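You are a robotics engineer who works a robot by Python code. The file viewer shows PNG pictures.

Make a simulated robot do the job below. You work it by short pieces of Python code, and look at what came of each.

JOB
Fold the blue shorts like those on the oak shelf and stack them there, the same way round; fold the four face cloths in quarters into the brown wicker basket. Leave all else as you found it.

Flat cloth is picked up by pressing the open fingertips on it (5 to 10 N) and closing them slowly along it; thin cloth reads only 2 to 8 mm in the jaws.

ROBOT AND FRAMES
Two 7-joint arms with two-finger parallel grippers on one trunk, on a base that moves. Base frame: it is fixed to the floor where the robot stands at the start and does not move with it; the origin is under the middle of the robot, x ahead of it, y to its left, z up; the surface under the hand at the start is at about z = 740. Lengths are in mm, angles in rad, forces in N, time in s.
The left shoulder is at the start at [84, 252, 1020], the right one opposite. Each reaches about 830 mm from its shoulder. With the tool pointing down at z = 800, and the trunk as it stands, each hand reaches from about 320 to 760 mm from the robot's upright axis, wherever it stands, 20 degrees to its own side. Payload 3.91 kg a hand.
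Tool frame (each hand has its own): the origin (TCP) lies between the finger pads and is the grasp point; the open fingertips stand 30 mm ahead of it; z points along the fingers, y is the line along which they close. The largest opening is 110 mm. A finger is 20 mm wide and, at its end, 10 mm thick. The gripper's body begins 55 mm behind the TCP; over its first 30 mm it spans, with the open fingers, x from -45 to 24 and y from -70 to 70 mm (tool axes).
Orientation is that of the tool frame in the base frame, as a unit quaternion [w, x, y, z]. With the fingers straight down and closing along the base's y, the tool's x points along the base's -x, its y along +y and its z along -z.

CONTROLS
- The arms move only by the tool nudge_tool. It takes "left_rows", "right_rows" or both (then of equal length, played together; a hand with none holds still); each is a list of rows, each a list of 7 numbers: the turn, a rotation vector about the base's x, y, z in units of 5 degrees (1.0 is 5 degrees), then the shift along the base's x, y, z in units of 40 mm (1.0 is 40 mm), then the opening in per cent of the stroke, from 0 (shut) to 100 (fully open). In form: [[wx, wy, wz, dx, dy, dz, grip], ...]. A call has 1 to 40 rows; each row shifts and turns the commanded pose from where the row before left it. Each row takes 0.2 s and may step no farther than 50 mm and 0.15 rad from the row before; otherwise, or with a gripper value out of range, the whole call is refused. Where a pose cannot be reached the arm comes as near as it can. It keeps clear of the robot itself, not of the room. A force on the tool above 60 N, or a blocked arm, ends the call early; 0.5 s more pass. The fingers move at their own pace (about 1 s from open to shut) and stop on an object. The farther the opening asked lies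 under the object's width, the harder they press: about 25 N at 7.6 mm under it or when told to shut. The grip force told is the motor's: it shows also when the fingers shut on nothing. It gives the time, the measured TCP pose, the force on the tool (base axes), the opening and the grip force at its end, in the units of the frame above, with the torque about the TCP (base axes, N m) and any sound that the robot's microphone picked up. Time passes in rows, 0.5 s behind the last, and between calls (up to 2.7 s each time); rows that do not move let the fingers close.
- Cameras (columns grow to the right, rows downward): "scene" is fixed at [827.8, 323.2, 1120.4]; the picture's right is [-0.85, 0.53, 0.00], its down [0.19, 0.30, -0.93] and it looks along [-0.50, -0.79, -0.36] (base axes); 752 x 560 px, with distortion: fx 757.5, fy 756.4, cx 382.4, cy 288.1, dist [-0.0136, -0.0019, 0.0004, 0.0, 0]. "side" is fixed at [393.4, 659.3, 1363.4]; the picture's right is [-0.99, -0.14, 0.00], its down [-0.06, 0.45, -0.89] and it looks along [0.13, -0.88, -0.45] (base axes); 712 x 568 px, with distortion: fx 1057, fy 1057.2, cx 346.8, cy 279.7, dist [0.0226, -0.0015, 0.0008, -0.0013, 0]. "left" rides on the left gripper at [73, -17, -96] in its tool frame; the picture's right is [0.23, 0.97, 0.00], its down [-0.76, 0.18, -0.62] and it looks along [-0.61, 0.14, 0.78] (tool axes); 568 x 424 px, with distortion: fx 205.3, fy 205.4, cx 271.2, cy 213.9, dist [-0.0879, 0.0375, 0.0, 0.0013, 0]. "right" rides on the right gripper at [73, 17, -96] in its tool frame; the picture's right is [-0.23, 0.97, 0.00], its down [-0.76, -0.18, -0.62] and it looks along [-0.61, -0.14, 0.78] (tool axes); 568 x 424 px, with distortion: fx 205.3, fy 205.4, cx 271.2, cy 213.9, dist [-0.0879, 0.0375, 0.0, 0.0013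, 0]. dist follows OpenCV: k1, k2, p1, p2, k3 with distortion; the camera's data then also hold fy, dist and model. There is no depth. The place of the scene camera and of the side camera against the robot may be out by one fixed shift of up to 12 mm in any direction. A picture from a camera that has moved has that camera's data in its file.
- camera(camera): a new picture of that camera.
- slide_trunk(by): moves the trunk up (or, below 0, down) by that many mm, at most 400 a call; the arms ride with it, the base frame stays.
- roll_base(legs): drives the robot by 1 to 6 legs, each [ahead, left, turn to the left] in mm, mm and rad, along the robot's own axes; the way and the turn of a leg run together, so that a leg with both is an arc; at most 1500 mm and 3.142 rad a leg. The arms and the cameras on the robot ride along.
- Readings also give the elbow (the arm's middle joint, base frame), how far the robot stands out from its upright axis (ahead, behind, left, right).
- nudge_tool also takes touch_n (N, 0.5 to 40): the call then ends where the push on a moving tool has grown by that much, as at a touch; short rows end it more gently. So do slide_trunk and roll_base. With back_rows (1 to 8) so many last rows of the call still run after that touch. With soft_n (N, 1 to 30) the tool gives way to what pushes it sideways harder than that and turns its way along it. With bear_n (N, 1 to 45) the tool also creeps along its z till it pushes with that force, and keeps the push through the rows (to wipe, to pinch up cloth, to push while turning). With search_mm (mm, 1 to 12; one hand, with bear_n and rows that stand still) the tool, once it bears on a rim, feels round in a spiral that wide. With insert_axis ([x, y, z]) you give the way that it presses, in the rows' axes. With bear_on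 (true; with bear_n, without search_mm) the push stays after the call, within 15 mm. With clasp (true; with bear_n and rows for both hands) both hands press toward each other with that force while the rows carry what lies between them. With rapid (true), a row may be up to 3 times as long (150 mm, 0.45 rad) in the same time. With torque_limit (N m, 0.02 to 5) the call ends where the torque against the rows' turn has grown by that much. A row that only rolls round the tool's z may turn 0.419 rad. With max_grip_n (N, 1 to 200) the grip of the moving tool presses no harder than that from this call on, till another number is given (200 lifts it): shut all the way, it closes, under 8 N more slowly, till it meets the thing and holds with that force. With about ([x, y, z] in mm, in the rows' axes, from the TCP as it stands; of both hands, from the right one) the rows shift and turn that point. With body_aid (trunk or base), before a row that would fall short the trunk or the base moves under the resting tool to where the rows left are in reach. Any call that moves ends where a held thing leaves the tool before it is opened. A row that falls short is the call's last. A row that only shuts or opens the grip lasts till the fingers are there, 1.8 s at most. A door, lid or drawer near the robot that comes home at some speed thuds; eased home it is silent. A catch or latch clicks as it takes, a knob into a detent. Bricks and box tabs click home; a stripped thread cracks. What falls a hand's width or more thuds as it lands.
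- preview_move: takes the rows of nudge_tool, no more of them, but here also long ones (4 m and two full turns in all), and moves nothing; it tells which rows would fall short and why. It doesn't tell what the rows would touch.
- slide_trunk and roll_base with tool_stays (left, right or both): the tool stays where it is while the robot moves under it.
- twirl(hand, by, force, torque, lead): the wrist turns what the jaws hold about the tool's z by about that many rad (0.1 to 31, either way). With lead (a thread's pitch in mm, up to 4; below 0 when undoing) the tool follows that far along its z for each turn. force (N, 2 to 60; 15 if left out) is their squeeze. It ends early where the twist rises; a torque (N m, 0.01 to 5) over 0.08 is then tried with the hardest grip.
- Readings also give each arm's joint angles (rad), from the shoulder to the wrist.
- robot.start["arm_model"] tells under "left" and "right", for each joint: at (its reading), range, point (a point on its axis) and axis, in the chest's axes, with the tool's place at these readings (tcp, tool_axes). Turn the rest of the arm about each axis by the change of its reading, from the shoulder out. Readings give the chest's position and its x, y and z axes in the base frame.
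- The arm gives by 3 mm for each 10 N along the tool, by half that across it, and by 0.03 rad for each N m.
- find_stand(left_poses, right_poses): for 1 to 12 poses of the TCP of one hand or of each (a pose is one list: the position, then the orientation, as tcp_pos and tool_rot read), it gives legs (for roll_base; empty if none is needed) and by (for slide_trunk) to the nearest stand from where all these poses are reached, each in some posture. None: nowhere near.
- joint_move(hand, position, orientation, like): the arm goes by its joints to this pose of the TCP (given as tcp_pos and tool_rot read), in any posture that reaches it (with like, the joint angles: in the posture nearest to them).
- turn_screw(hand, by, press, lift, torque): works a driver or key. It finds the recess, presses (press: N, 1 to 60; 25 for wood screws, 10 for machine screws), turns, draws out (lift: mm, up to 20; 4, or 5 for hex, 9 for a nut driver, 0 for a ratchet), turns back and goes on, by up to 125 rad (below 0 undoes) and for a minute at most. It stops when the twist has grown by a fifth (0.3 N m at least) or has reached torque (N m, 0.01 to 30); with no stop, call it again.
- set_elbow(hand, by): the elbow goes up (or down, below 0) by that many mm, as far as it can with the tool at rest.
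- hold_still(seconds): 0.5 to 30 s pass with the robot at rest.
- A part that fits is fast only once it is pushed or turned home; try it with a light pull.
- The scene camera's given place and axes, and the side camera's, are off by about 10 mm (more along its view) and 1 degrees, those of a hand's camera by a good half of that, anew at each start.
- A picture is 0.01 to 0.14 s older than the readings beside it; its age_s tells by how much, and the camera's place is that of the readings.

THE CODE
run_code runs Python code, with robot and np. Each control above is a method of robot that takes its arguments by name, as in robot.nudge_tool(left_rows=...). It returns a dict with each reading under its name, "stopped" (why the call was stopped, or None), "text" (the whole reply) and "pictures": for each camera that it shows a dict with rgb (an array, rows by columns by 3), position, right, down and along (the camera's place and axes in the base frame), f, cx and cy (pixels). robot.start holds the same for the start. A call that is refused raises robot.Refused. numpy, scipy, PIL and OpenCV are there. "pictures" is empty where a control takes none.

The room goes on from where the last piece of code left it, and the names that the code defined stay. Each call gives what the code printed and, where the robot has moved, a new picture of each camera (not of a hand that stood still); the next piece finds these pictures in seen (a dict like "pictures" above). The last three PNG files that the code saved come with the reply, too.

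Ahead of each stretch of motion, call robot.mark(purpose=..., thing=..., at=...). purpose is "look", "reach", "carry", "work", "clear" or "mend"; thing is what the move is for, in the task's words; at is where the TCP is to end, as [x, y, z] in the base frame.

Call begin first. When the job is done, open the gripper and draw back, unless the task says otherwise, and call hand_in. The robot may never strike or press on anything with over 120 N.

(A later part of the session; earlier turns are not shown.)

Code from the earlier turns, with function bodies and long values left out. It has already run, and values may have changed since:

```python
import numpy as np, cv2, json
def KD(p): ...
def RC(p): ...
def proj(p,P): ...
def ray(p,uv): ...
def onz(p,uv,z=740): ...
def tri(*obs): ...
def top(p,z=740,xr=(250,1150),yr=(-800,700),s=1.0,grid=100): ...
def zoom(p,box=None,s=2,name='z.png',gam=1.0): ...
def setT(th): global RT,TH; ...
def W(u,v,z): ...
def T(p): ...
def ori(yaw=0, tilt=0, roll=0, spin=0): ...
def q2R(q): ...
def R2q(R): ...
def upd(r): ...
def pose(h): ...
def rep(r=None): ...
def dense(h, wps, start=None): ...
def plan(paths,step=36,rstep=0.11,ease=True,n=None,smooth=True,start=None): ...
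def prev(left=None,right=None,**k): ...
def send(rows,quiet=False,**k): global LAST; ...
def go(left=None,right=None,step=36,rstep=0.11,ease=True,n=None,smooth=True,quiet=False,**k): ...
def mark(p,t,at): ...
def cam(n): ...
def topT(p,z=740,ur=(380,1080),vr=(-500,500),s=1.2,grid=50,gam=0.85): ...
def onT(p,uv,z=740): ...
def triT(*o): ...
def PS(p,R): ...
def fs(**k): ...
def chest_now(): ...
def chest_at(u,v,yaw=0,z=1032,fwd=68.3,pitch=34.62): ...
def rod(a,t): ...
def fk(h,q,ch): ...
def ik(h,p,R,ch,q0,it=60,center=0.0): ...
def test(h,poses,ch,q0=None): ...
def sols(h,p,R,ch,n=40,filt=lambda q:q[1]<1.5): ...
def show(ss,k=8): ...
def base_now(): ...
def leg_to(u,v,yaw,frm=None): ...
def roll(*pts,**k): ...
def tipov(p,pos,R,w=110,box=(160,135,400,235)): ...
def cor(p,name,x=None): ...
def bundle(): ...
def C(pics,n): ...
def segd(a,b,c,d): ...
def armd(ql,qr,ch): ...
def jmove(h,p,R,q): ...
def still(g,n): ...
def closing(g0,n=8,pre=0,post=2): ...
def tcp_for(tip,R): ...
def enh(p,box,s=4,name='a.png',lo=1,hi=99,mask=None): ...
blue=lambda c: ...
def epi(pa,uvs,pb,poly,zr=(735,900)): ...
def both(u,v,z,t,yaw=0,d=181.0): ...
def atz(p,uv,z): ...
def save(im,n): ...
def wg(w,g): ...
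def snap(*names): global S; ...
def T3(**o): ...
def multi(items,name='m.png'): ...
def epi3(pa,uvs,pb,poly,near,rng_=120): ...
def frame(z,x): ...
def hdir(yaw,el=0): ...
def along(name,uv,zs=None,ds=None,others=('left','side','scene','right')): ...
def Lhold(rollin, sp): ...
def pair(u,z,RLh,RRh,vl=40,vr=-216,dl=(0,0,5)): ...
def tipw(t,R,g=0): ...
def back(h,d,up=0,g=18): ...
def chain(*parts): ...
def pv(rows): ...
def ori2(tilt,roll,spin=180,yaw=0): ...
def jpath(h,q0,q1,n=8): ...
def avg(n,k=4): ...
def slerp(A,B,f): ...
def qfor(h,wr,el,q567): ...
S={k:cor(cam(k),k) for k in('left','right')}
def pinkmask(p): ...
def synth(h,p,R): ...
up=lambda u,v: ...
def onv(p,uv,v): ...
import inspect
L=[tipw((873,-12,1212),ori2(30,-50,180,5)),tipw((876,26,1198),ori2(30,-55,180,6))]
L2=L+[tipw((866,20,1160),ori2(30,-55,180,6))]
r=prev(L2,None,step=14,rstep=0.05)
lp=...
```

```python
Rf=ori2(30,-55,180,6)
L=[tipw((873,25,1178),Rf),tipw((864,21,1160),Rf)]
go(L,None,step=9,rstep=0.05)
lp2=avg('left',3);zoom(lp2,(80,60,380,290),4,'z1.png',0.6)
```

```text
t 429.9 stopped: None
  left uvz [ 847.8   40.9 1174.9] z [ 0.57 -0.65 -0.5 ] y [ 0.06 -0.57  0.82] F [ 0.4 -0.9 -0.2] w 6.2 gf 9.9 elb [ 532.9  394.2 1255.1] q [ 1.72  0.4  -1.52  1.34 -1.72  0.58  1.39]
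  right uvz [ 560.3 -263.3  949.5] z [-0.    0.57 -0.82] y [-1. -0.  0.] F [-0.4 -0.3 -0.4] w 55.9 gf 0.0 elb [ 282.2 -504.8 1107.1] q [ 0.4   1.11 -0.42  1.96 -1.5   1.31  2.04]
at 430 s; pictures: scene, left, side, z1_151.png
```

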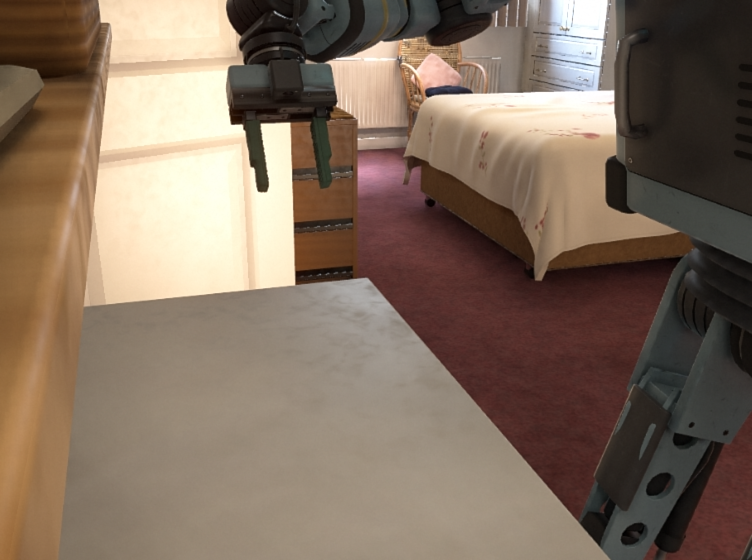

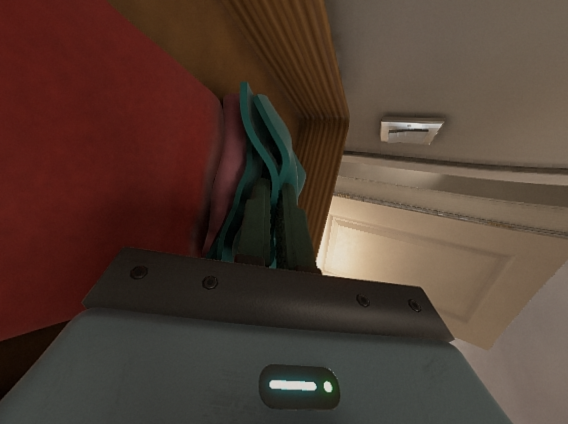

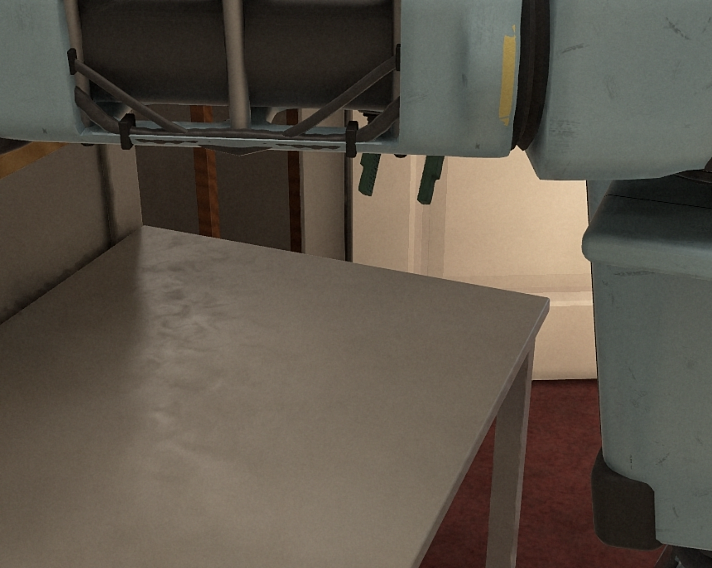

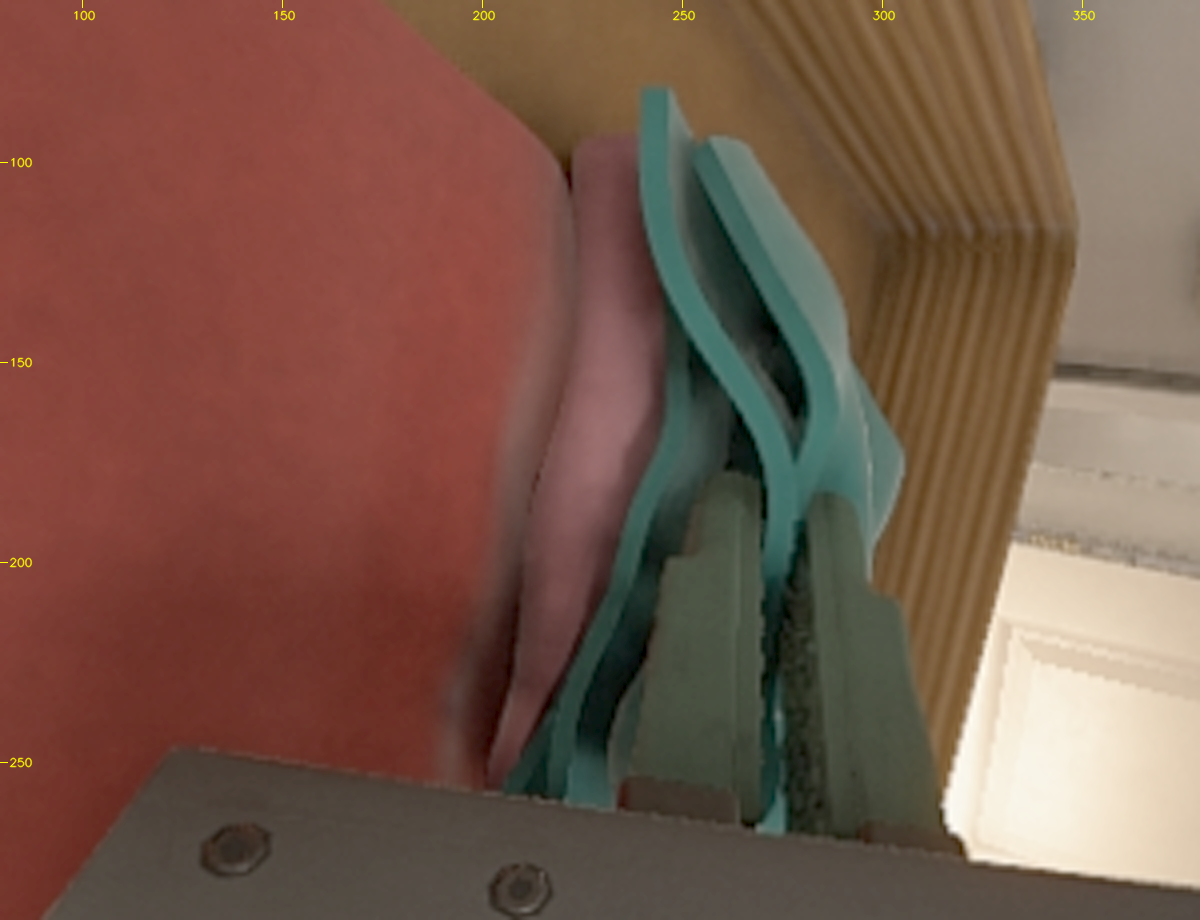

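```python
for z in (1142,1148,1154): print(z,onT(lp2,[(243,82),(257,95),(249,150),(235,205),(218,255)],z))
print(triT((lp2,(243,82)),(lp,(203,118))) if False else '')
print(T(lp2['position']))
```

```text
1142 [[ 923.6   59.8 1142. ]
 [ 925.1   43.5 1142. ]
 [ 888.5   37.6 1142. ]
 [ 848.9   38.9 1142. ]
 [ 813.4   45.2 1142. ]]
1148 [[ 918.7   66.3 1148. ]
 [ 920.2   51.1 1148. ]
 [ 886.1   45.7 1148. ]
 [ 849.2   46.9 1148. ]
 [ 816.2   52.7 1148. ]]
1154 [[ 913.9   72.9 1154. ]
 [ 915.2   58.8 1154. ]
 [ 883.7   53.8 1154. ]
 [ 849.6   54.8 1154. ]
 [ 819.    60.2 1154. ]]

[ 853.8  154.4 1228.9]
at 430 s; pictures: none, as the robot has not moved
```

```python
p,R=pose('left')
L1=[back('left',42,2,16)]
Rl=ori2(35,-25,180,3)
L2=[(W(812,75,1232),ori2(32,-45,180,5),20),(W(775,70,1275),Rl,30)]
rows=chain((L1,None,dict(step=12)),(L2,None,dict(step=25,rstep=0.08)))
rows['left_rows']=still(14,3)+rows['left_rows']
for r_ in rows['left_rows'][3:8]: r_[6]=max(r_[6],15)
r=pv(rows)
mark('clear','teal face cloth',L2[-1][0])
send(rows)
lp3=avg('left',3);zoom(lp3,(120,20,440,280),3.5,'z1.png',0.7)
save(topT(lp3,1140,(720,1000),(-160,200),2.5,20),'t1.png')
```

```text
16 rows: every row is in reach
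t 433.7 stopped: None
  left uvz [ 774.    70.8 1274.7] z [ 0.59 -0.31 -0.74] y [ 0.05 -0.9   0.43] F [ 0.2 -1.3 -0.1] w 32.3 gf 0.0 elb [ 512.7  397.3 1368. ] q [ 2.1   0.41 -1.6   1.55 -1.71  1.12  1.44]
  right uvz [ 560.4 -263.4  949.6] z [-0.    0.57 -0.82] y [-1. -0.  0.] F [-0.5 -0.3 -0.7] w 55.9 gf 0.0 elb [ 282.2 -504.8 1107.1] q [ 0.4   1.11 -0.42  1.96 -1.5   1.31  2.04]
at 434 s; pictures: scene, left, side, z1_152.png, t1_153.png
```

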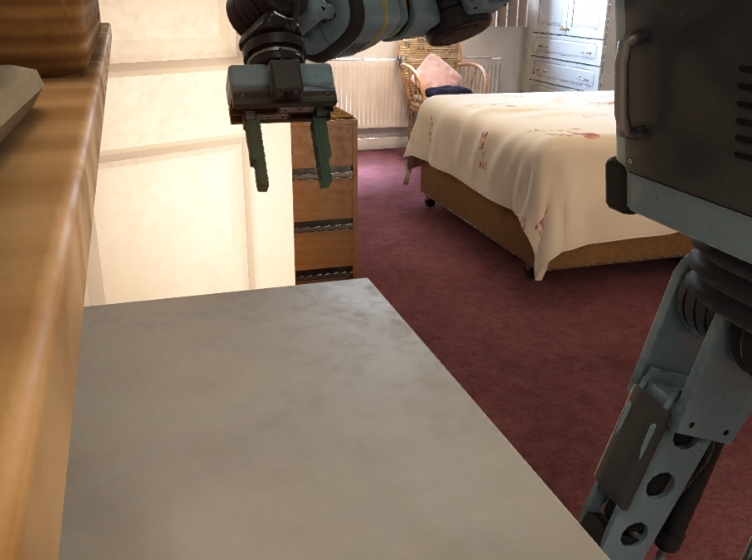

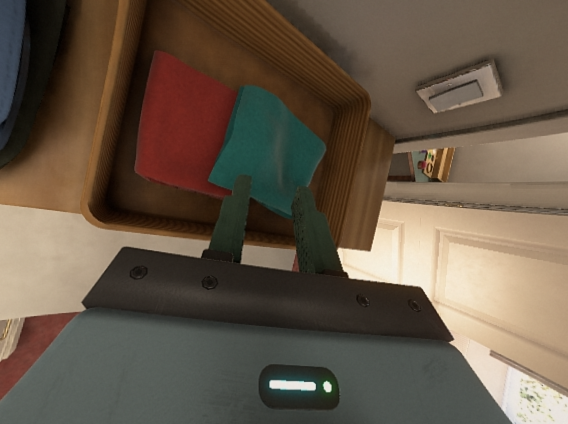

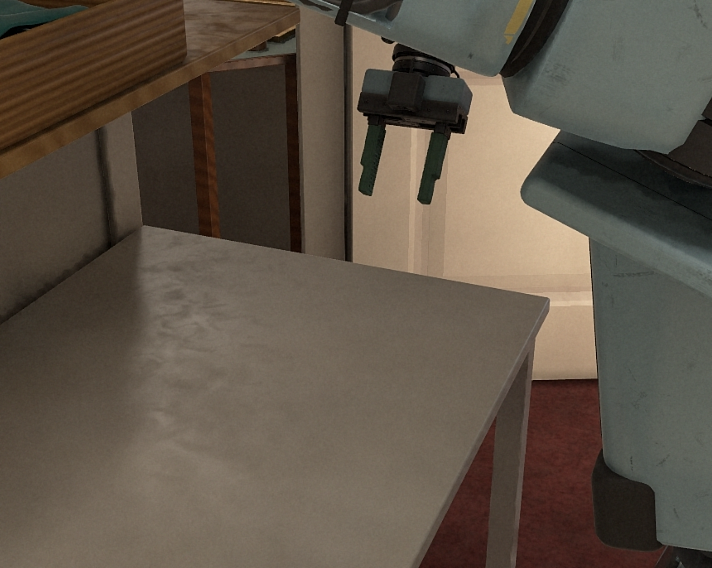

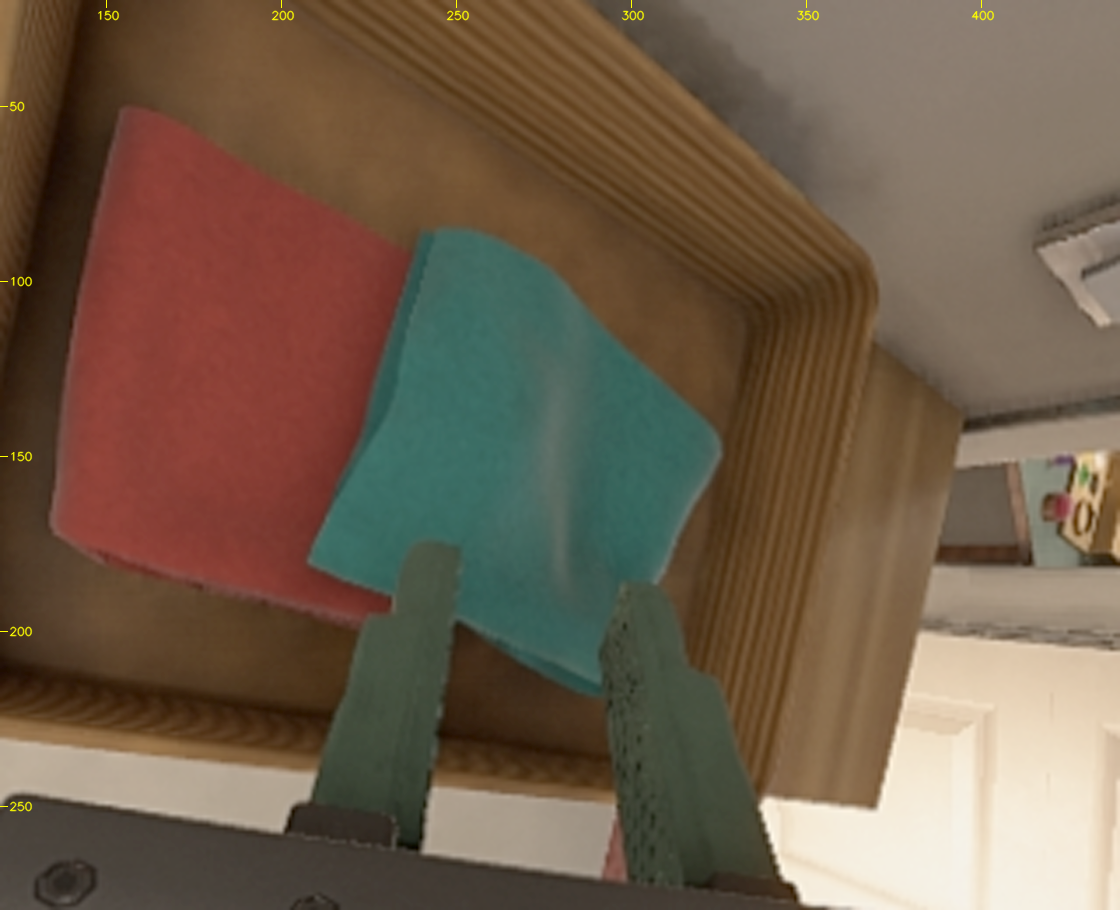

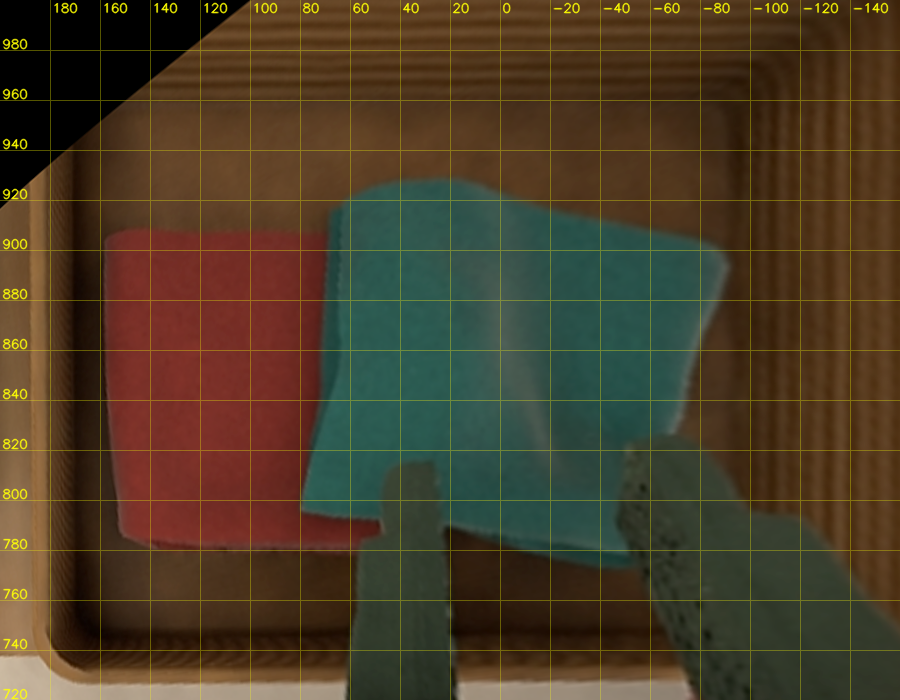

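```python
sp=avg('side',5)
zoom(sp,(0,0,200,70),6,'z2.png',0.6)
lp3=avg('left',6)
enh(lp3,(195,70,340,230),6,'z3.png',mask=lambda c:(c[...,1]>c[...,0]*1.3))
print(T(lp3['position']))
for z in (1130,1140,1150): print(z,onT(lp3,[(239,86),(243,86),(207,180),(325,147),(290,217)],z))
```

```text
[ 776.7  141.7 1378. ]
1130 [[ 920.4   66.1 1130. ]
 [ 923.1   61.1 1130. ]
 [ 797.    77.7 1130. ]
 [ 901.8  -98.3 1130. ]
 [ 775.2  -57.8 1130. ]]
1140 [[ 914.7   69.1 1140. ]
 [ 917.2   64.4 1140. ]
 [ 796.1   80.2 1140. ]
 [ 896.8  -88.7 1140. ]
 [ 775.2  -49.7 1140. ]]
1150 [[ 908.9   72.2 1150. ]
 [ 911.3   67.6 1150. ]
 [ 795.3   82.8 1150. ]
 [ 891.7  -78.9 1150. ]
 [ 775.3  -41.7 1150. ]]
at 434 s; pictures: z2_154.png, z3_155.png
```

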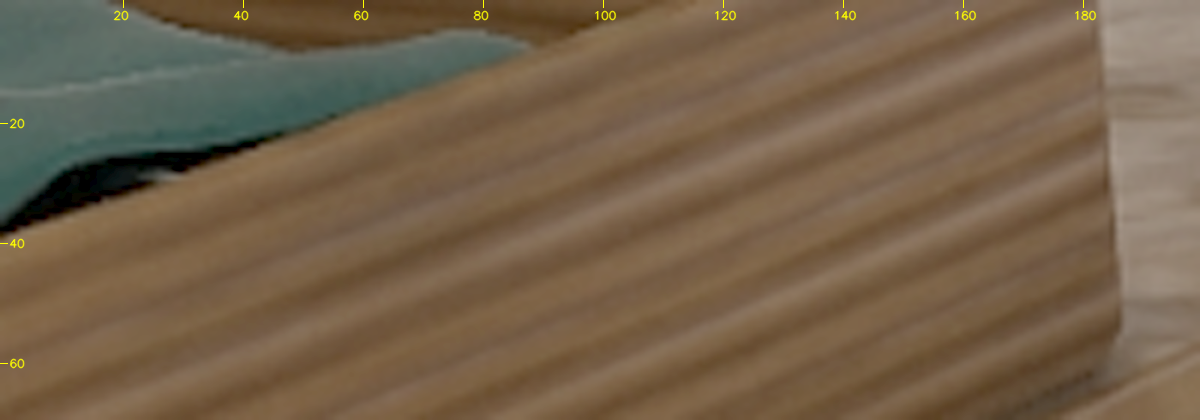

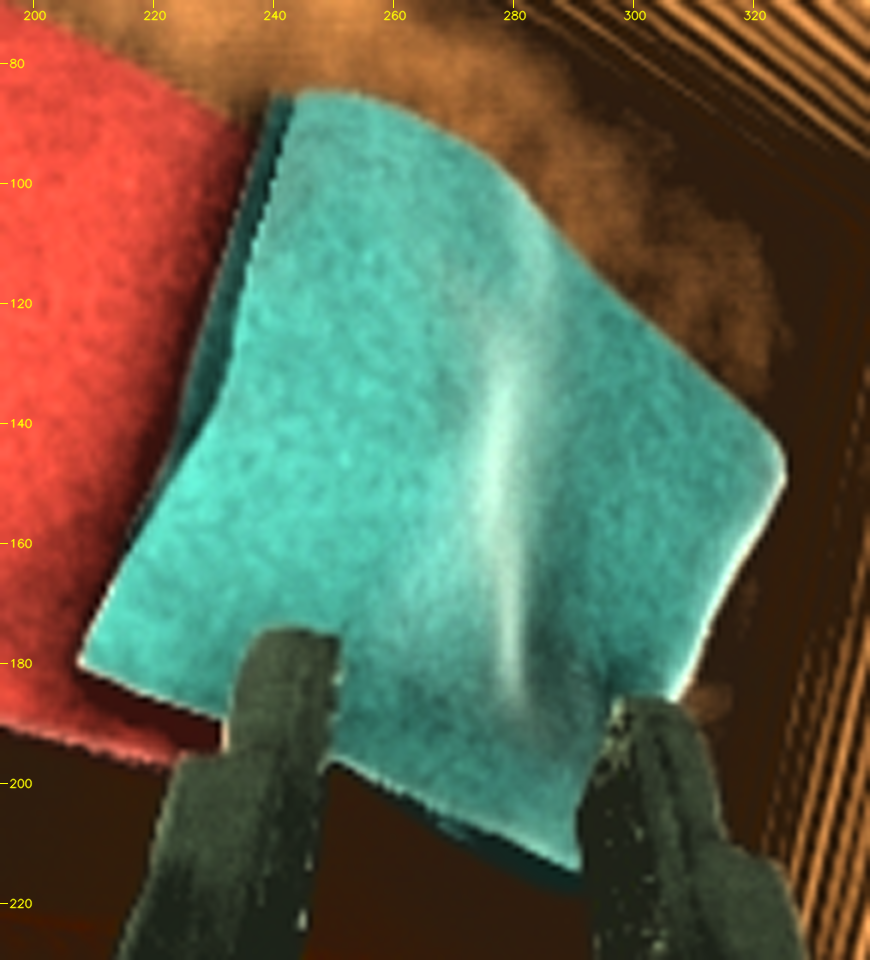

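```python
print(T(sp['position']))
for z in (1130,1140,1150,1160): print(z,onT(sp,[(77,5),(88,8),(45,9),(0,15),(15,27)],z))
def bodyclear(t,R,hw=64):
    # lowest margin of the gripper body over/inside the basket walls
    p=tcp_for(W(*t),R);out=[]
    pts=[T(p+R.apply([x,y,z])) for x in np.linspace(-45,24,5) for y in np.linspace(-hw,hw,9) for z in(-55,-70,-85,-100,-120)]
    pts=np.array(pts)
    def dwall(P):
        dv=176-P[:,1];du_=P[:,0]-745;dz=P[:,2]-1162
        dl=np.where(dv>0,np.hypot(dv,np.maximum(dz,0)),np.where(dv>-12,dz,np.where(dz>0,np.hypot(dv+12,dz),dz)))
        df=np.where(du_>0,np.hypot(du_,np.maximum(dz,0)),np.where(du_>-12,dz,np.where(dz>0,np.hypot(du_+12,dz),dz)))
        return dl.min().round(),df.min().round(),P[:,2].min().round()
    return dwall(pts)
for t,R in [((864,21,1160),ori2(30,-55,180,6)),((858,55,1142),ori2(20,-45,180,4)),((858,55,1142),ori2(20,-40,180,4)),((858,75,1142),ori2(20,-40,180,4)),((858,75,1142),ori2(20,-35,180,4)),((858,88,1165),ori2(20,-40,180,4))]:
    print(t,bodyclear(t,R));test('left',[(tcp_for(W(*t),R),R)],chest_now())
```

```text
[ 209.8  735.1 1362.2]
1130 [[ 846.5 -121.1 1130. ]
 [ 829.5 -114.6 1130. ]
 [ 864.4  -95.1 1130. ]
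 [ 887.6  -58.4 1130. ]
 [ 845.8  -26.6 1130. ]]
1140 [[ 819.1  -84.3 1140. ]
 [ 802.8  -78.  1140. ]
 [ 836.2  -59.3 1140. ]
 [ 858.4  -24.2 1140. ]
 [ 818.4    6.2 1140. ]]
1150 [[ 791.7  -47.3 1150. ]
 [ 776.   -41.4 1150. ]
 [ 808.   -23.5 1150. ]
 [ 829.2    9.9 1150. ]
 [ 791.    39.  1150. ]]
1160 [[ 764.2  -10.5 1160. ]
 [ 749.4   -4.8 1160. ]
 [ 779.9   12.2 1160. ]
 [ 800.    44.1 1160. ]
 [ 763.6   71.8 1160. ]]
(864, 21, 1160) (np.float64(27.0), np.float64(4.0), np.float64(1137.0))
left [ 846.9   40.6 1174.9] err 0.0 0.0 q [ 1.73  0.4  -1.52  1.35 -1.73  0.57  1.4 ] elbow [ 534.  396. 1256.] wrist [ 738.  165. 1269.]
(858, 55, 1142) (np.float64(8.0), np.float64(21.0), np.float64(1142.0))
left [ 846.4   74.2 1161.9] err 0.0 0.0 q [ 1.73  0.39 -1.46  1.18 -1.37  0.86  0.92] elbow [ 535.  391. 1258.] wrist [ 773.  196. 1288.]
(858, 55, 1142) (np.float64(17.0), np.float64(26.0), np.float64(1150.0))
left [ 846.5   72.4 1163.6] err 0.0 0.0 q [ 1.77  0.35 -1.5   1.15 -1.4   0.92  0.94] elbow [ 538.  380. 1271.] wrist [ 774.  182. 1300.]
(858, 75, 1142) (np.float64(2.0), np.float64(26.0), np.float64(1150.0))
left [ 846.5   92.4 1163.6] err 0.0 0.0 q [ 1.77  0.4  -1.5   1.17 -1.38  0.92  0.92] elbow [ 534.  394. 1270.] wrist [ 774.  202. 1300.]
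(858, 75, 1142) (np.float64(10.0), np.float64(31.0), np.float64(1158.0))
left [ 846.6   90.4 1165.1] err 0.0 0.0 q [ 1.81  0.36 -1.53  1.14 -1.41  0.98  0.93] elbow [ 537.  382. 1281.] wrist [ 775.  188. 1311.]
(858, 88, 1165) (np.float64(12.0), np.float64(37.0), np.float64(1173.0))
left [ 846.5  105.4 1186.6] err 0.0 0.0 q [ 1.8   0.42 -1.48  1.17 -1.36  0.96  0.9 ] elbow [ 531.  401. 1280.] wrist [ 774.  215. 1323.]
at 434 s; pictures: none, as the robot has not moved
```

```python
Rg=ori2(20,-40,180,4)
L=[tipw((835,85,1225),ori2(26,-35,180,4),30),tipw((857,90,1180),Rg,30)]
mark('mend','teal face cloth',L[-1][0])
go(L,None,step=22,rstep=0.07)
lp4=avg('left',5);zoom(lp4,(160,60,400,270),5,'z1.png',0.6)
enh(lp4,(220,70,380,250),5,'z3.png')
```

```text
t 435.5 stopped: None
  left uvz [ 845.8  106.4 1202.4] z [ 0.38 -0.59 -0.72] y [ 0.05 -0.76  0.65] F [-0.1 -0.7  0.3] w 32.3 gf 0.0 elb [ 531.6  399.9 1283. ] q [ 1.81  0.42 -1.44  1.15 -1.36  1.01  0.9 ]
  right uvz [ 560.3 -263.3  949.8] z [-0.    0.57 -0.82] y [-1. -0.  0.] F [-0.1 -0.2 -0.3] w 55.9 gf 0.0 elb [ 282.2 -504.8 1107.1] q [ 0.4   1.11 -0.42  1.96 -1.5   1.31  2.04]
at 435 s; pictures: scene, left, side, z1_156.png, z3_157.png
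```

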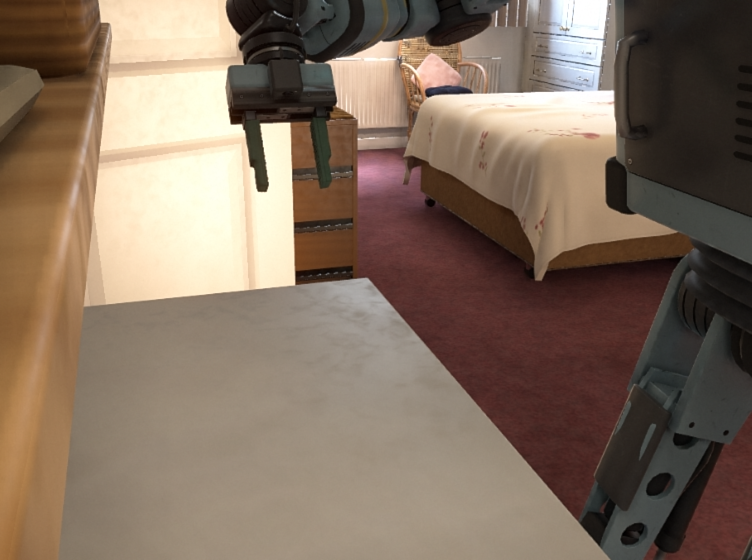

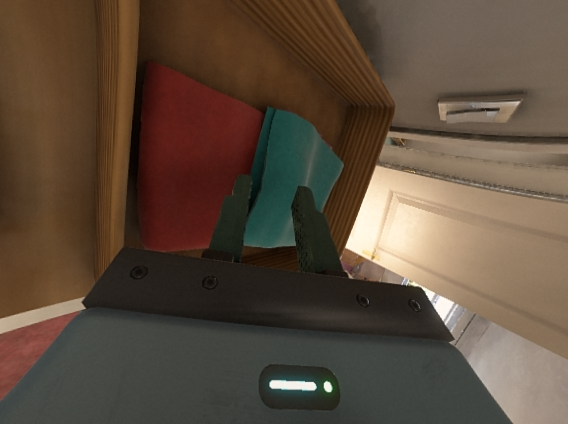

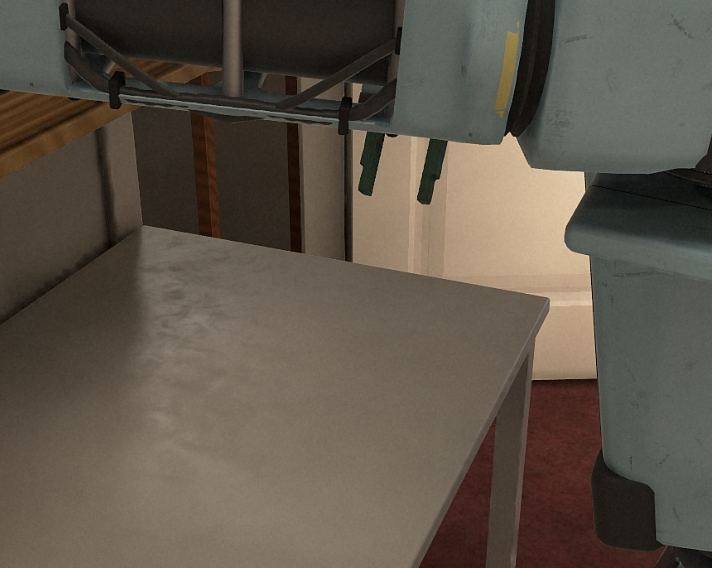

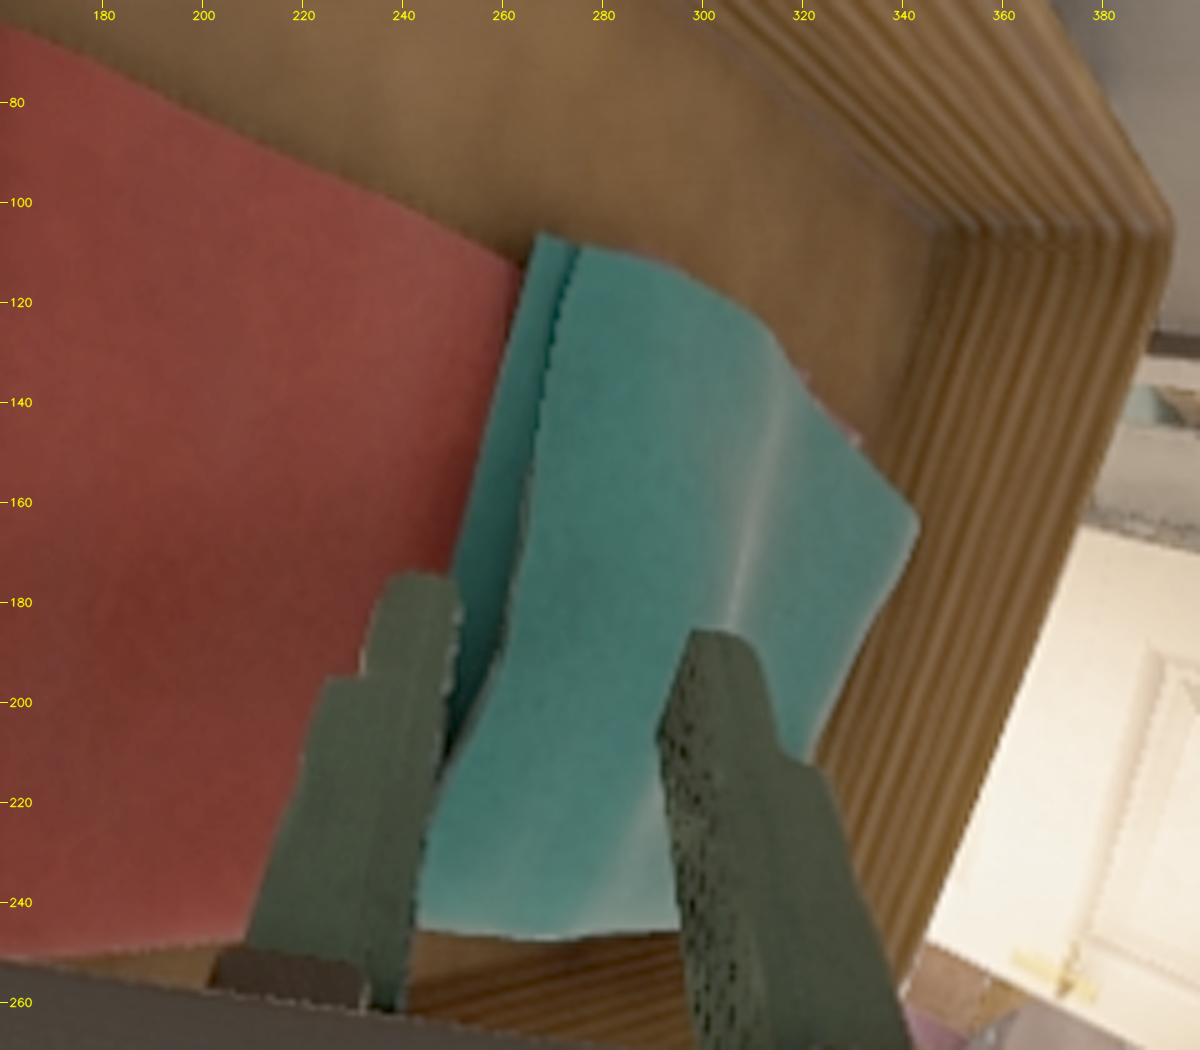

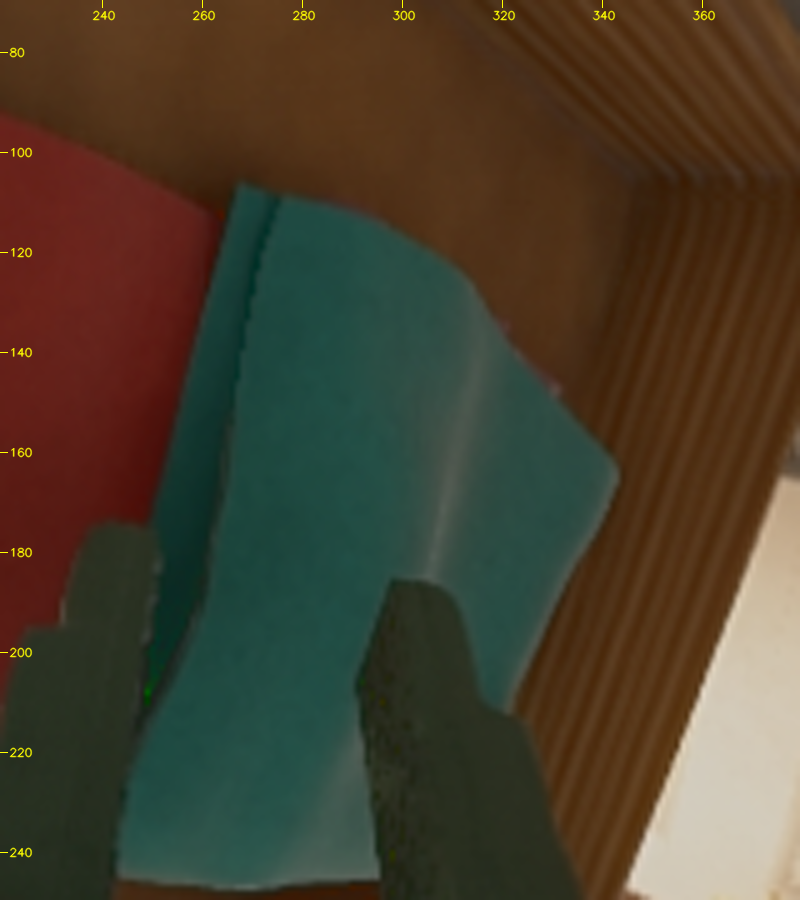

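```python
for n,a_,b_ in [('inner far corner',(239,85),(267,106)),('outer far corner',(243.5,85.5),(275,109)),('near corner',(207.5,180),(242,243)),('far fold',(325,147),(343,164))]:
    print(n,triT((lp3,a_),(lp4,b_)))
print(T(lp4['position']))
polyI=[(239,85),(232,110),(225,135),(221,148),(214,165),(207.5,180)]
polyO=[(243.5,85.5),(239,105),(234,125),(230,138),(222,150),(214,165),(207.5,180)]
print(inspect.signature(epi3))
print('inner');print(epi3(lp4,[(263,120),(257,145),(251,170)],lp3,polyI,(860,70,1125),60))
print('outer');print(epi3(lp4,[(270,125),(266,150),(262,180),(255,200),(247,218)],lp3,polyO,(860,70,1135),60))
```

```text
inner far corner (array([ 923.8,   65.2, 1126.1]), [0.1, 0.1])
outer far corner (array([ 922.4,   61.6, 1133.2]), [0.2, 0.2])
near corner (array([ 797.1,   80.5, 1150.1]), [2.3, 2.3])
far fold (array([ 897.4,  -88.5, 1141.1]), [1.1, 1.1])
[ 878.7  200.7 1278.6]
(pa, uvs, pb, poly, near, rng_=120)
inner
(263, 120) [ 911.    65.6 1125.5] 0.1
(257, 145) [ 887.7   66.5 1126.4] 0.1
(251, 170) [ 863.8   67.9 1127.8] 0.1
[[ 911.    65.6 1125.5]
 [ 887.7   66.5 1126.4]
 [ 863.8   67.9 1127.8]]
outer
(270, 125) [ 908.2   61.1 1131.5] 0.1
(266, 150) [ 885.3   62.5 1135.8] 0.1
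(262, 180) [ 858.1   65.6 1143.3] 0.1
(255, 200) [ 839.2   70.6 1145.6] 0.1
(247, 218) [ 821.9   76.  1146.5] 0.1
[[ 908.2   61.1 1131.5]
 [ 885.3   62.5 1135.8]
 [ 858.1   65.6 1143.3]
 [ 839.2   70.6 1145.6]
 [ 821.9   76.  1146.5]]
at 435 s; pictures: none, as the robot has not moved
```

```python
from scipy.optimize import minimize
from scipy.interpolate import PchipInterpolator
class Strip:
    def __init__(s,g,end,Lfree=262,N=44,Lg=22,mu=0.8,th=6):
        s.g=g;s.dg=g.derivative();s.N=N;s.h=Lfree/N;s.B=Lg**3;s.mu=mu;s.th=th;s.p0=np.array([end,float(g(end))]);s.a=None;s.P=None;s.fn=np.zeros(N)
    def pts(s,a): return s.p0+np.cumsum(np.c_[np.cos(a),np.sin(a)],0)*s.h
    def E(s,a,tip,ang):
        h=s.h;P=s.pts(a);G=np.zeros_like(P);e=h*P[:,1].sum();G[:,1]+=h
        pen=np.maximum(s.g(P[:,0])+s.off-P[:,1],0);k=30;e+=0.5*k*(pen**2).sum();G[:,1]-=k*pen;G[:,0]+=k*pen*s.dg(P[:,0]);s.pen=k*pen
        if tip is not None:
            d=P[-1]-tip;e+=0.5*60*d@d;G[-1]+=60*d
        if s.P is not None:
            dx=P[:,0]-s.P[:,0];r=np.sqrt(dx**2+0.03**2);e+=s.mu*(s.fn*r).sum();G[:,0]+=s.mu*s.fn*dx/r
        C=np.cumsum(G[::-1],0)[::-1];ga=h*(-np.sin(a)*C[:,0]+np.cos(a)*C[:,1])
        da=np.diff(a);e+=0.5*s.B/h*(da**2).sum();ga[1:]+=s.B/h*da;ga[:-1]-=s.B/h*da
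        if tip is not None: d=a[-1]-ang;e+=s.B/h*d*d;ga[-1]+=2*s.B/h*d
        return e,ga
    def step(s,tip,ang):
        s.off=np.where(np.cumsum(s.a<np.pi/2*0.8)>0,s.th,0)*(np.cumsum(s.a<np.pi/2)>2)
        for it in range(2):
            r=minimize(s.E,s.a,args=(None if tip is None else np.array(tip,float),ang),jac=True,method='L-BFGS-B',options=dict(maxiter=700,maxcor=30,ftol=1e-14))
            s.a=r.x;s.E(s.a,None if tip is None else np.array(tip,float),ang);s.fn=0.5*(s.fn+s.pen*(s.off>0)) if it else s.pen*(s.off>0)
        s.P=s.pts(s.a);return s.P
    def run(s,way,ds=3):
        out=[]
        for A,B_ in zip(way[:-1],way[1:]):
            A=np.array(A,float);B_=np.array(B_,float);n=max(1,int(np.hypot(*(B_-A)[:2])/ds))
            for t in np.linspace(0,1,n+1)[1:]:
                x=A+(B_-A)*t;s.step(x[:2],np.radians(x[2]))
            out.append(s.P.copy())
        return out
gp=PchipInterpolator([-200,-110,-60,-30,0,20,40,60,200],[1115,1115,1113,1118,1132,1138,1138,1138,1138])
def drawS(outs,g,name,x0=-140,x1=110,z0=1095,z1=1260,sc=4):
    im=np.full((int((z1-z0)*sc),int((x1-x0)*sc),3),255,np.uint8);f=lambda P:np.c_[(x1-P[:,0])*sc,(z1-P[:,1])*sc].astype(np.int32)
    for x in range(x0,x1,20): cv2.line(im,((x1-x)*sc,0),((x1-x)*sc,im.shape[0]),(225,225,225));cv2.putText(im,str(x),((x1-x)*sc,12),0,0.4,(0,0,0))
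    xs=np.linspace(x0,x1,100);cv2.polylines(im,[f(np.c_[xs,g(xs)-3])],False,(200,100,150),2)
    for i,P in enumerate(outs): cv2.polylines(im,[f(P)],False,[(0,0,0),(255,0,0),(0,150,0),(0,0,255),(200,150,0),(0,170,170),(170,0,170)][i%7],2,cv2.LINE_AA)
    if name: save(im,name)
    return im
import time,copy
t0=time.time()
s0=Strip(gp,39);s0.a=np.r_[np.full(14,np.pi),np.linspace(np.pi,np.pi/2,8),np.full(22,np.pi/2)]
s0.step((-70,1270),np.radians(70));s0.run([(-70,1270,70),(-48,1216,44)])
s1=copy.deepcopy(s0);o=[s0.P.copy()]+s1.run([(-48,1216,44),(-12,1212,40),(26,1198,35),(25,1178,35),(21,1160,35)])
for i in range(6): s1.step(None,0)
o.append(s1.P.copy());print(s1.P[-1],s1.P[:,0].min(),time.time()-t0)
drawS(o,gp,'sim.png');
```

```text
[  23.73953816 1145.27081589] -89.13214594700412 0.33209943771362305
at 435 s; pictures: sim_158.png
```

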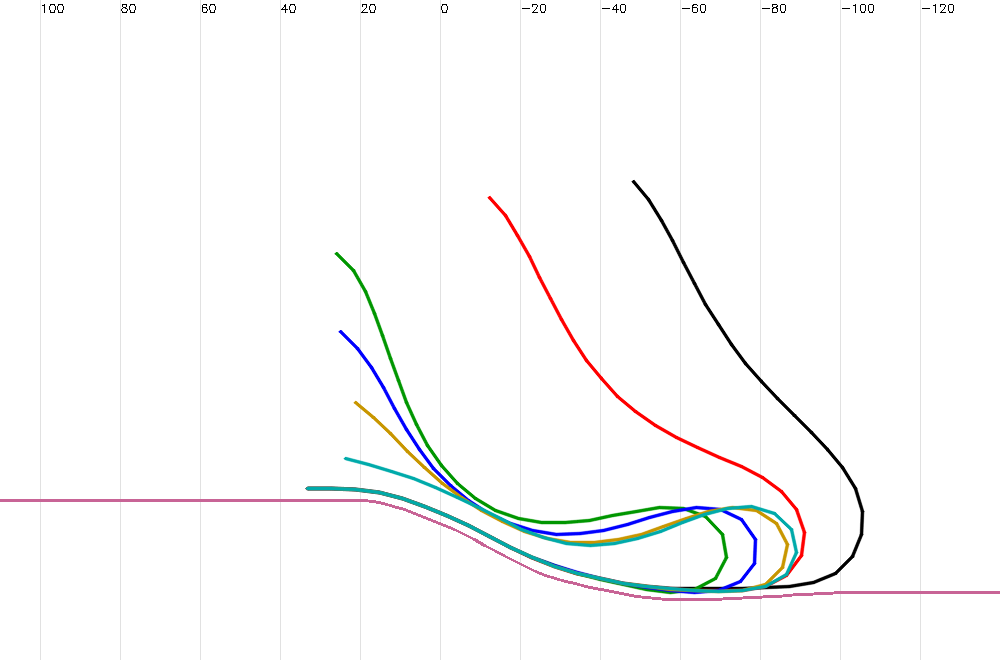

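```python
print('red far edge',epi3(lp4,[(255,110),(240,102),(200,85)],lp3,[(155,50),(165,52),(185,65),(210,77),(237,91)],(925,90,1108),80))
Rg=ori2(20,-44,180,4)
ya=T(W(0,0,0)+Rg.apply([0,1,0]))-T(W(0,0,0)); ya=np.array(Rg.apply([0,1,0]))@RT; print(ya)
def lowtip(v,z,w,u=844,R=None):
    R=Rg if R is None else R; y=R.apply([0,1,0])@RT; y=y*np.sign(y[2])
    c=np.array([u,v,z])+y*w/2; return tuple(c.round(1))
for v,z,w in[(84,1140,55),(80,1122,55),(64,1120,55),(60,1134,30),(55,1146,6)]:
    c=lowtip(v,z,w);print(c,bodyclear(c,Rg))
L=[tipw(lowtip(84,1140,55),Rg,50),tipw(lowtip(80,1122,55),Rg,50),tipw(lowtip(65,1120,55),Rg,50)]
r=prev(L,None,step=12)
```

```text
(255, 110) [ 916.3   76.6 1124.5] 0.1
(240, 102) [ 917.8   91.6 1121.3] 0.0
(200, 85) [ 917.1  127.6 1119.8] 0.1
red far edge [[ 916.3   76.6 1124.5]
 [ 917.8   91.6 1121.3]
 [ 917.1  127.6 1119.8]]
[ 0.05017861 -0.71758752  0.69465837]
(np.float64(845.4), np.float64(64.3), np.float64(1159.1)) (np.float64(16.0), np.float64(19.0), np.float64(1161.0))
(np.float64(845.4), np.float64(60.3), np.float64(1141.1)) (np.float64(6.0), np.float64(11.0), np.float64(1143.0))
(np.float64(845.4), np.float64(44.3), np.float64(1139.1)) (np.float64(17.0), np.float64(11.0), np.float64(1141.0))
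(np.float64(844.8), np.float64(49.2), np.float64(1144.4)) (np.float64(16.0), np.float64(12.0), np.float64(1146.0))
(np.float64(844.2), np.float64(52.8), np.float64(1148.1)) (np.float64(17.0), np.float64(13.0), np.float64(1150.0))
7 rows: every row is in reach
at 435 s; pictures: scene, side
```

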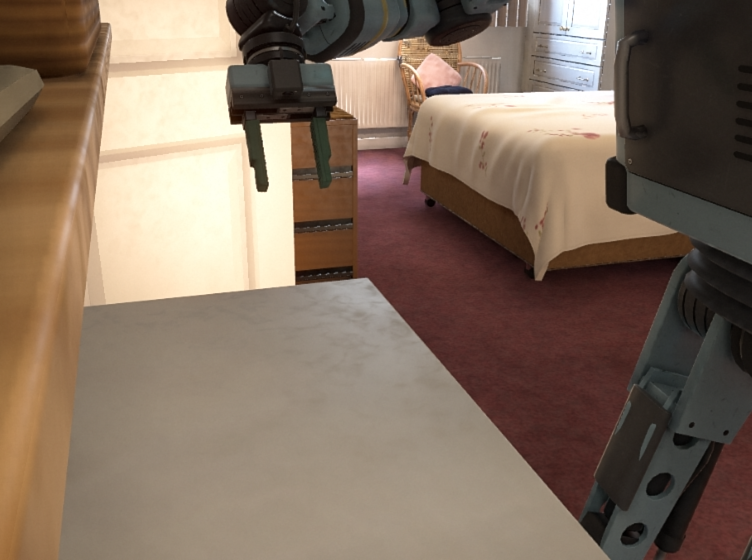

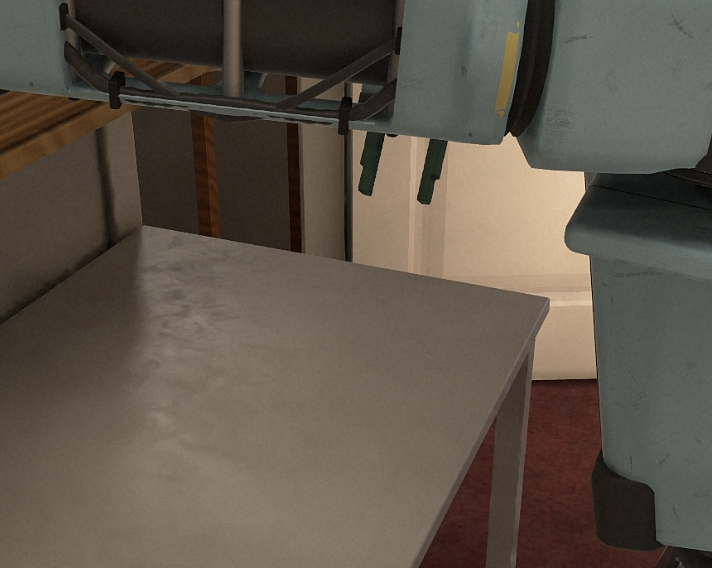

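```python
lp4=avg('left',12)
def patch(p,z,ur,vr,s=1.5):
    return topT(p,z,ur,vr,s,10000,1.0).astype(float)
def sweep(pa,pb,ur,vr,zs,ch=0):
    out=[]
    for z in zs:
        A,B_=[patch(p,z,ur,vr)[...,ch] for p in(pa,pb)]
        f=lambda I:(cv2.GaussianBlur(I,(0,0),1.6)-cv2.GaussianBlur(I,(0,0),6))[8:-8,8:-8]
        A,B_=f(A),f(B_);out.append((A*B_).sum()/np.sqrt((A*A).sum()*(B_*B_).sum()))
    return np.round(out,2)
zs=np.arange(1100,1136,3);print(zs)
for ur,vr in[((870,910),(85,125)),((810,870),(110,150)),((850,900),(80,120))]:
    print(ur,vr,sweep(lp3,lp4,ur,vr,zs),sweep(lp2,lp4,ur,vr,zs),sep='\n')
print('red/pink line',epi3(lp2,[(221,110),(218,150),(212,190),(208,230)],lp3,[(0,0),(1,1)],(860,50,1120),60) if False else '')
for z in(1108,1114,1120,1126): print(z,onT(lp2,[(221,110),(218,150),(212,190),(208,230)],z)[:,:2].tolist())
print('red near edge',epi3(lp4,[(205,246),(180,249),(160,250)],lp3,[(137,172),(150,179),(175,186),(200,191),(228,197)],(785,100,1110),60))
```

```text
[1100 1103 1106 1109 1112 1115 1118 1121 1124 1127 1130 1133]
(870, 910)
(85, 125)
[ 0.03  0.08  0.12  0.17  0.43  0.81  0.85  0.47  0.08 -0.07 -0.13 -0.08]
[0.04 0.07 0.22 0.43 0.68 0.82 0.81 0.64 0.41 0.22 0.13 0.07]
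(810, 870)
(110, 150)
[-0.07 -0.02  0.05  0.15  0.38  0.67  0.66  0.36  0.1  -0.02 -0.08 -0.05]
[-0.36 -0.34 -0.29 -0.24 -0.18 -0.1  -0.04  0.01  0.04  0.06  0.07  0.07]
(850, 900)
(80, 120)
[-0.07 -0.09 -0.07  0.07  0.43  0.77  0.57  0.13 -0.06 -0.04  0.01  0.13]
[-0.07  0.1   0.28  0.47  0.61  0.68  0.68  0.57  0.42  0.27  0.22  0.24]
red/pink line 
1108 [[917.5, 39.1], [887.9, 32.2], [855.7, 28.5], [821.9, 22.8]]
1114 [[914.3, 44.8], [886.2, 38.3], [855.6, 34.8], [823.5, 29.3]]
1120 [[911.1, 50.5], [884.5, 44.3], [855.5, 41.0], [825.1, 36.0]]
1126 [[908.0, 56.2], [882.8, 50.4], [855.4, 47.3], [826.7, 42.5]]
(205, 246) [ 782.1   97.  1119.1] 0.1
(180, 249) [ 782.3  122.1 1118.5] 0.2
(160, 250) [ 783.9  139.6 1118.2] 0.1
red near edge [[ 782.1   97.  1119.1]
 [ 782.3  122.1 1118.5]
 [ 783.9  139.6 1118.2]]
at 435 s; pictures: none, as the robot has not moved
```

```python
def hmap(pa,pb,ur,vr,zs,s=1.5,win=7,name='h.png',thr=0.45,sc=2):
    C=[]
    for z in zs:
        A,B_=[np.log(patch(p,z,ur,vr,s).sum(2)+20) for p in(pa,pb)]
        f=lambda I:np.clip(cv2.GaussianBlur(I,(0,0),1.6)-cv2.GaussianBlur(I,(0,0),5),-0.02,0.02)
        A,B_=f(A),f(B_);g=lambda I:cv2.GaussianBlur(I,(0,0),win)
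        C.append(g(A*B_)/np.sqrt(g(A*A)*g(B_*B_)+1e-12))
    C=np.array(C);H=np.array(zs)[C.argmax(0)].astype(float);Q=C.max(0)
    im=cv2.applyColorMap(((H-zs[0])/(zs[-1]-zs[0])*255).astype(np.uint8),cv2.COLORMAP_TURBO)[...,::-1].copy();im[Q<thr]=60
    im=cv2.resize(im,None,fx=sc,fy=sc,interpolation=cv2.INTER_NEAREST)
    for u in range(int(np.ceil(ur[0]/20)*20),ur[1],20):
        for v in range(int(np.ceil(vr[0]/20)*20),vr[1],20):
            i,j=int((ur[1]-u)*s),int((vr[1]-v)*s)
            if 0<=i<H.shape[0] and 0<=j<H.shape[1] and Q[i,j]>thr: cv2.putText(im,'%d'%(H[i,j]%100),(j*sc-9,i*sc+4),0,0.42,(0,0,0),1,cv2.LINE_AA)
        cv2.putText(im,str(u),(0,int((ur[1]-u)*s*sc)+4),0,0.4,(255,255,255),1,cv2.LINE_AA)
    for v in range(int(np.ceil(vr[0]/20)*20),vr[1],20): cv2.putText(im,str(v),(int((vr[1]-v)*s*sc)-9,12),0,0.4,(255,255,255),1,cv2.LINE_AA)
    save(im,name);return H,Q
H,Q=hmap(lp3,lp4,(765,945),(-115,175),np.arange(1104,1170,1.5))
```

```text
at 435 s; pictures: h_159.png
```

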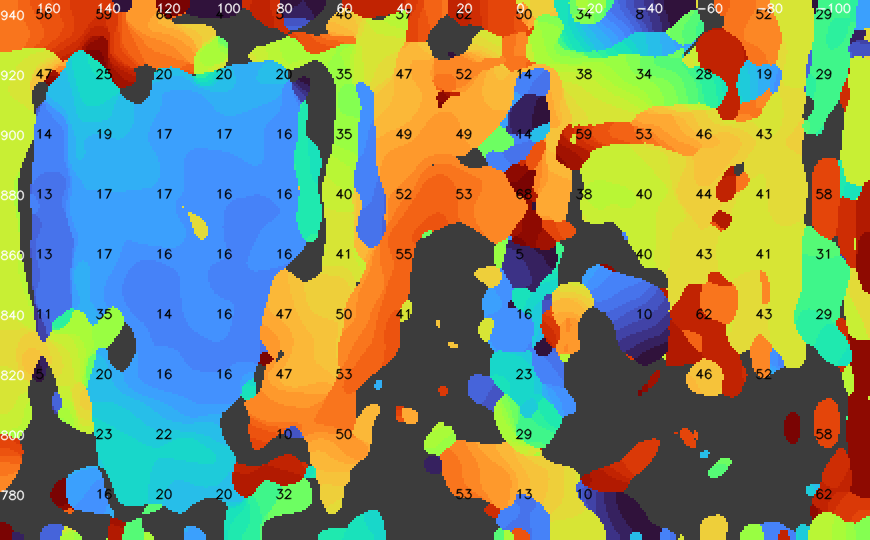

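```python
U=840
L=[tipw(lowtip(93,1146,55,U),Rg,50),tipw(lowtip(73,1126,55,U),Rg,50),tipw(lowtip(63,1122.5,55,U),Rg,50)]
for v,z in[(93,1146),(73,1126),(63,1122.5)]: print(bodyclear(lowtip(v,z,55,U),Rg))
mark('mend','teal face cloth',L[-1][0])
go(L,None,step=10,rstep=0.05)
lp5=avg('left',4);zoom(lp5,(160,60,400,270),5,'z1.png',0.6)
```

```text
(np.float64(15.0), np.float64(20.0), np.float64(1167.0))
(np.float64(14.0), np.float64(9.0), np.float64(1147.0))
(np.float64(19.0), np.float64(8.0), np.float64(1144.0))
t 437.4 stopped: None
  left uvz [ 830.3   61.9 1161.2] z [ 0.38 -0.62 -0.68] y [ 0.05 -0.72  0.69] F [-0.3 -0.5  0.7] w 55.3 gf 0.1 elb [ 534.5  392.5 1260.1] q [ 1.74  0.39 -1.47  1.25 -1.44  0.86  1.02]
  right uvz [ 560.3 -263.3  949.6] z [-0.    0.57 -0.82] y [-1. -0.  0.] F [-0.1 -0.2 -0.5] w 55.9 gf 0.1 elb [ 282.2 -504.8 1107.1] q [ 0.4   1.11 -0.42  1.96 -1.5   1.31  2.04]
at 437 s; pictures: scene, left, side, z1_160.png
```

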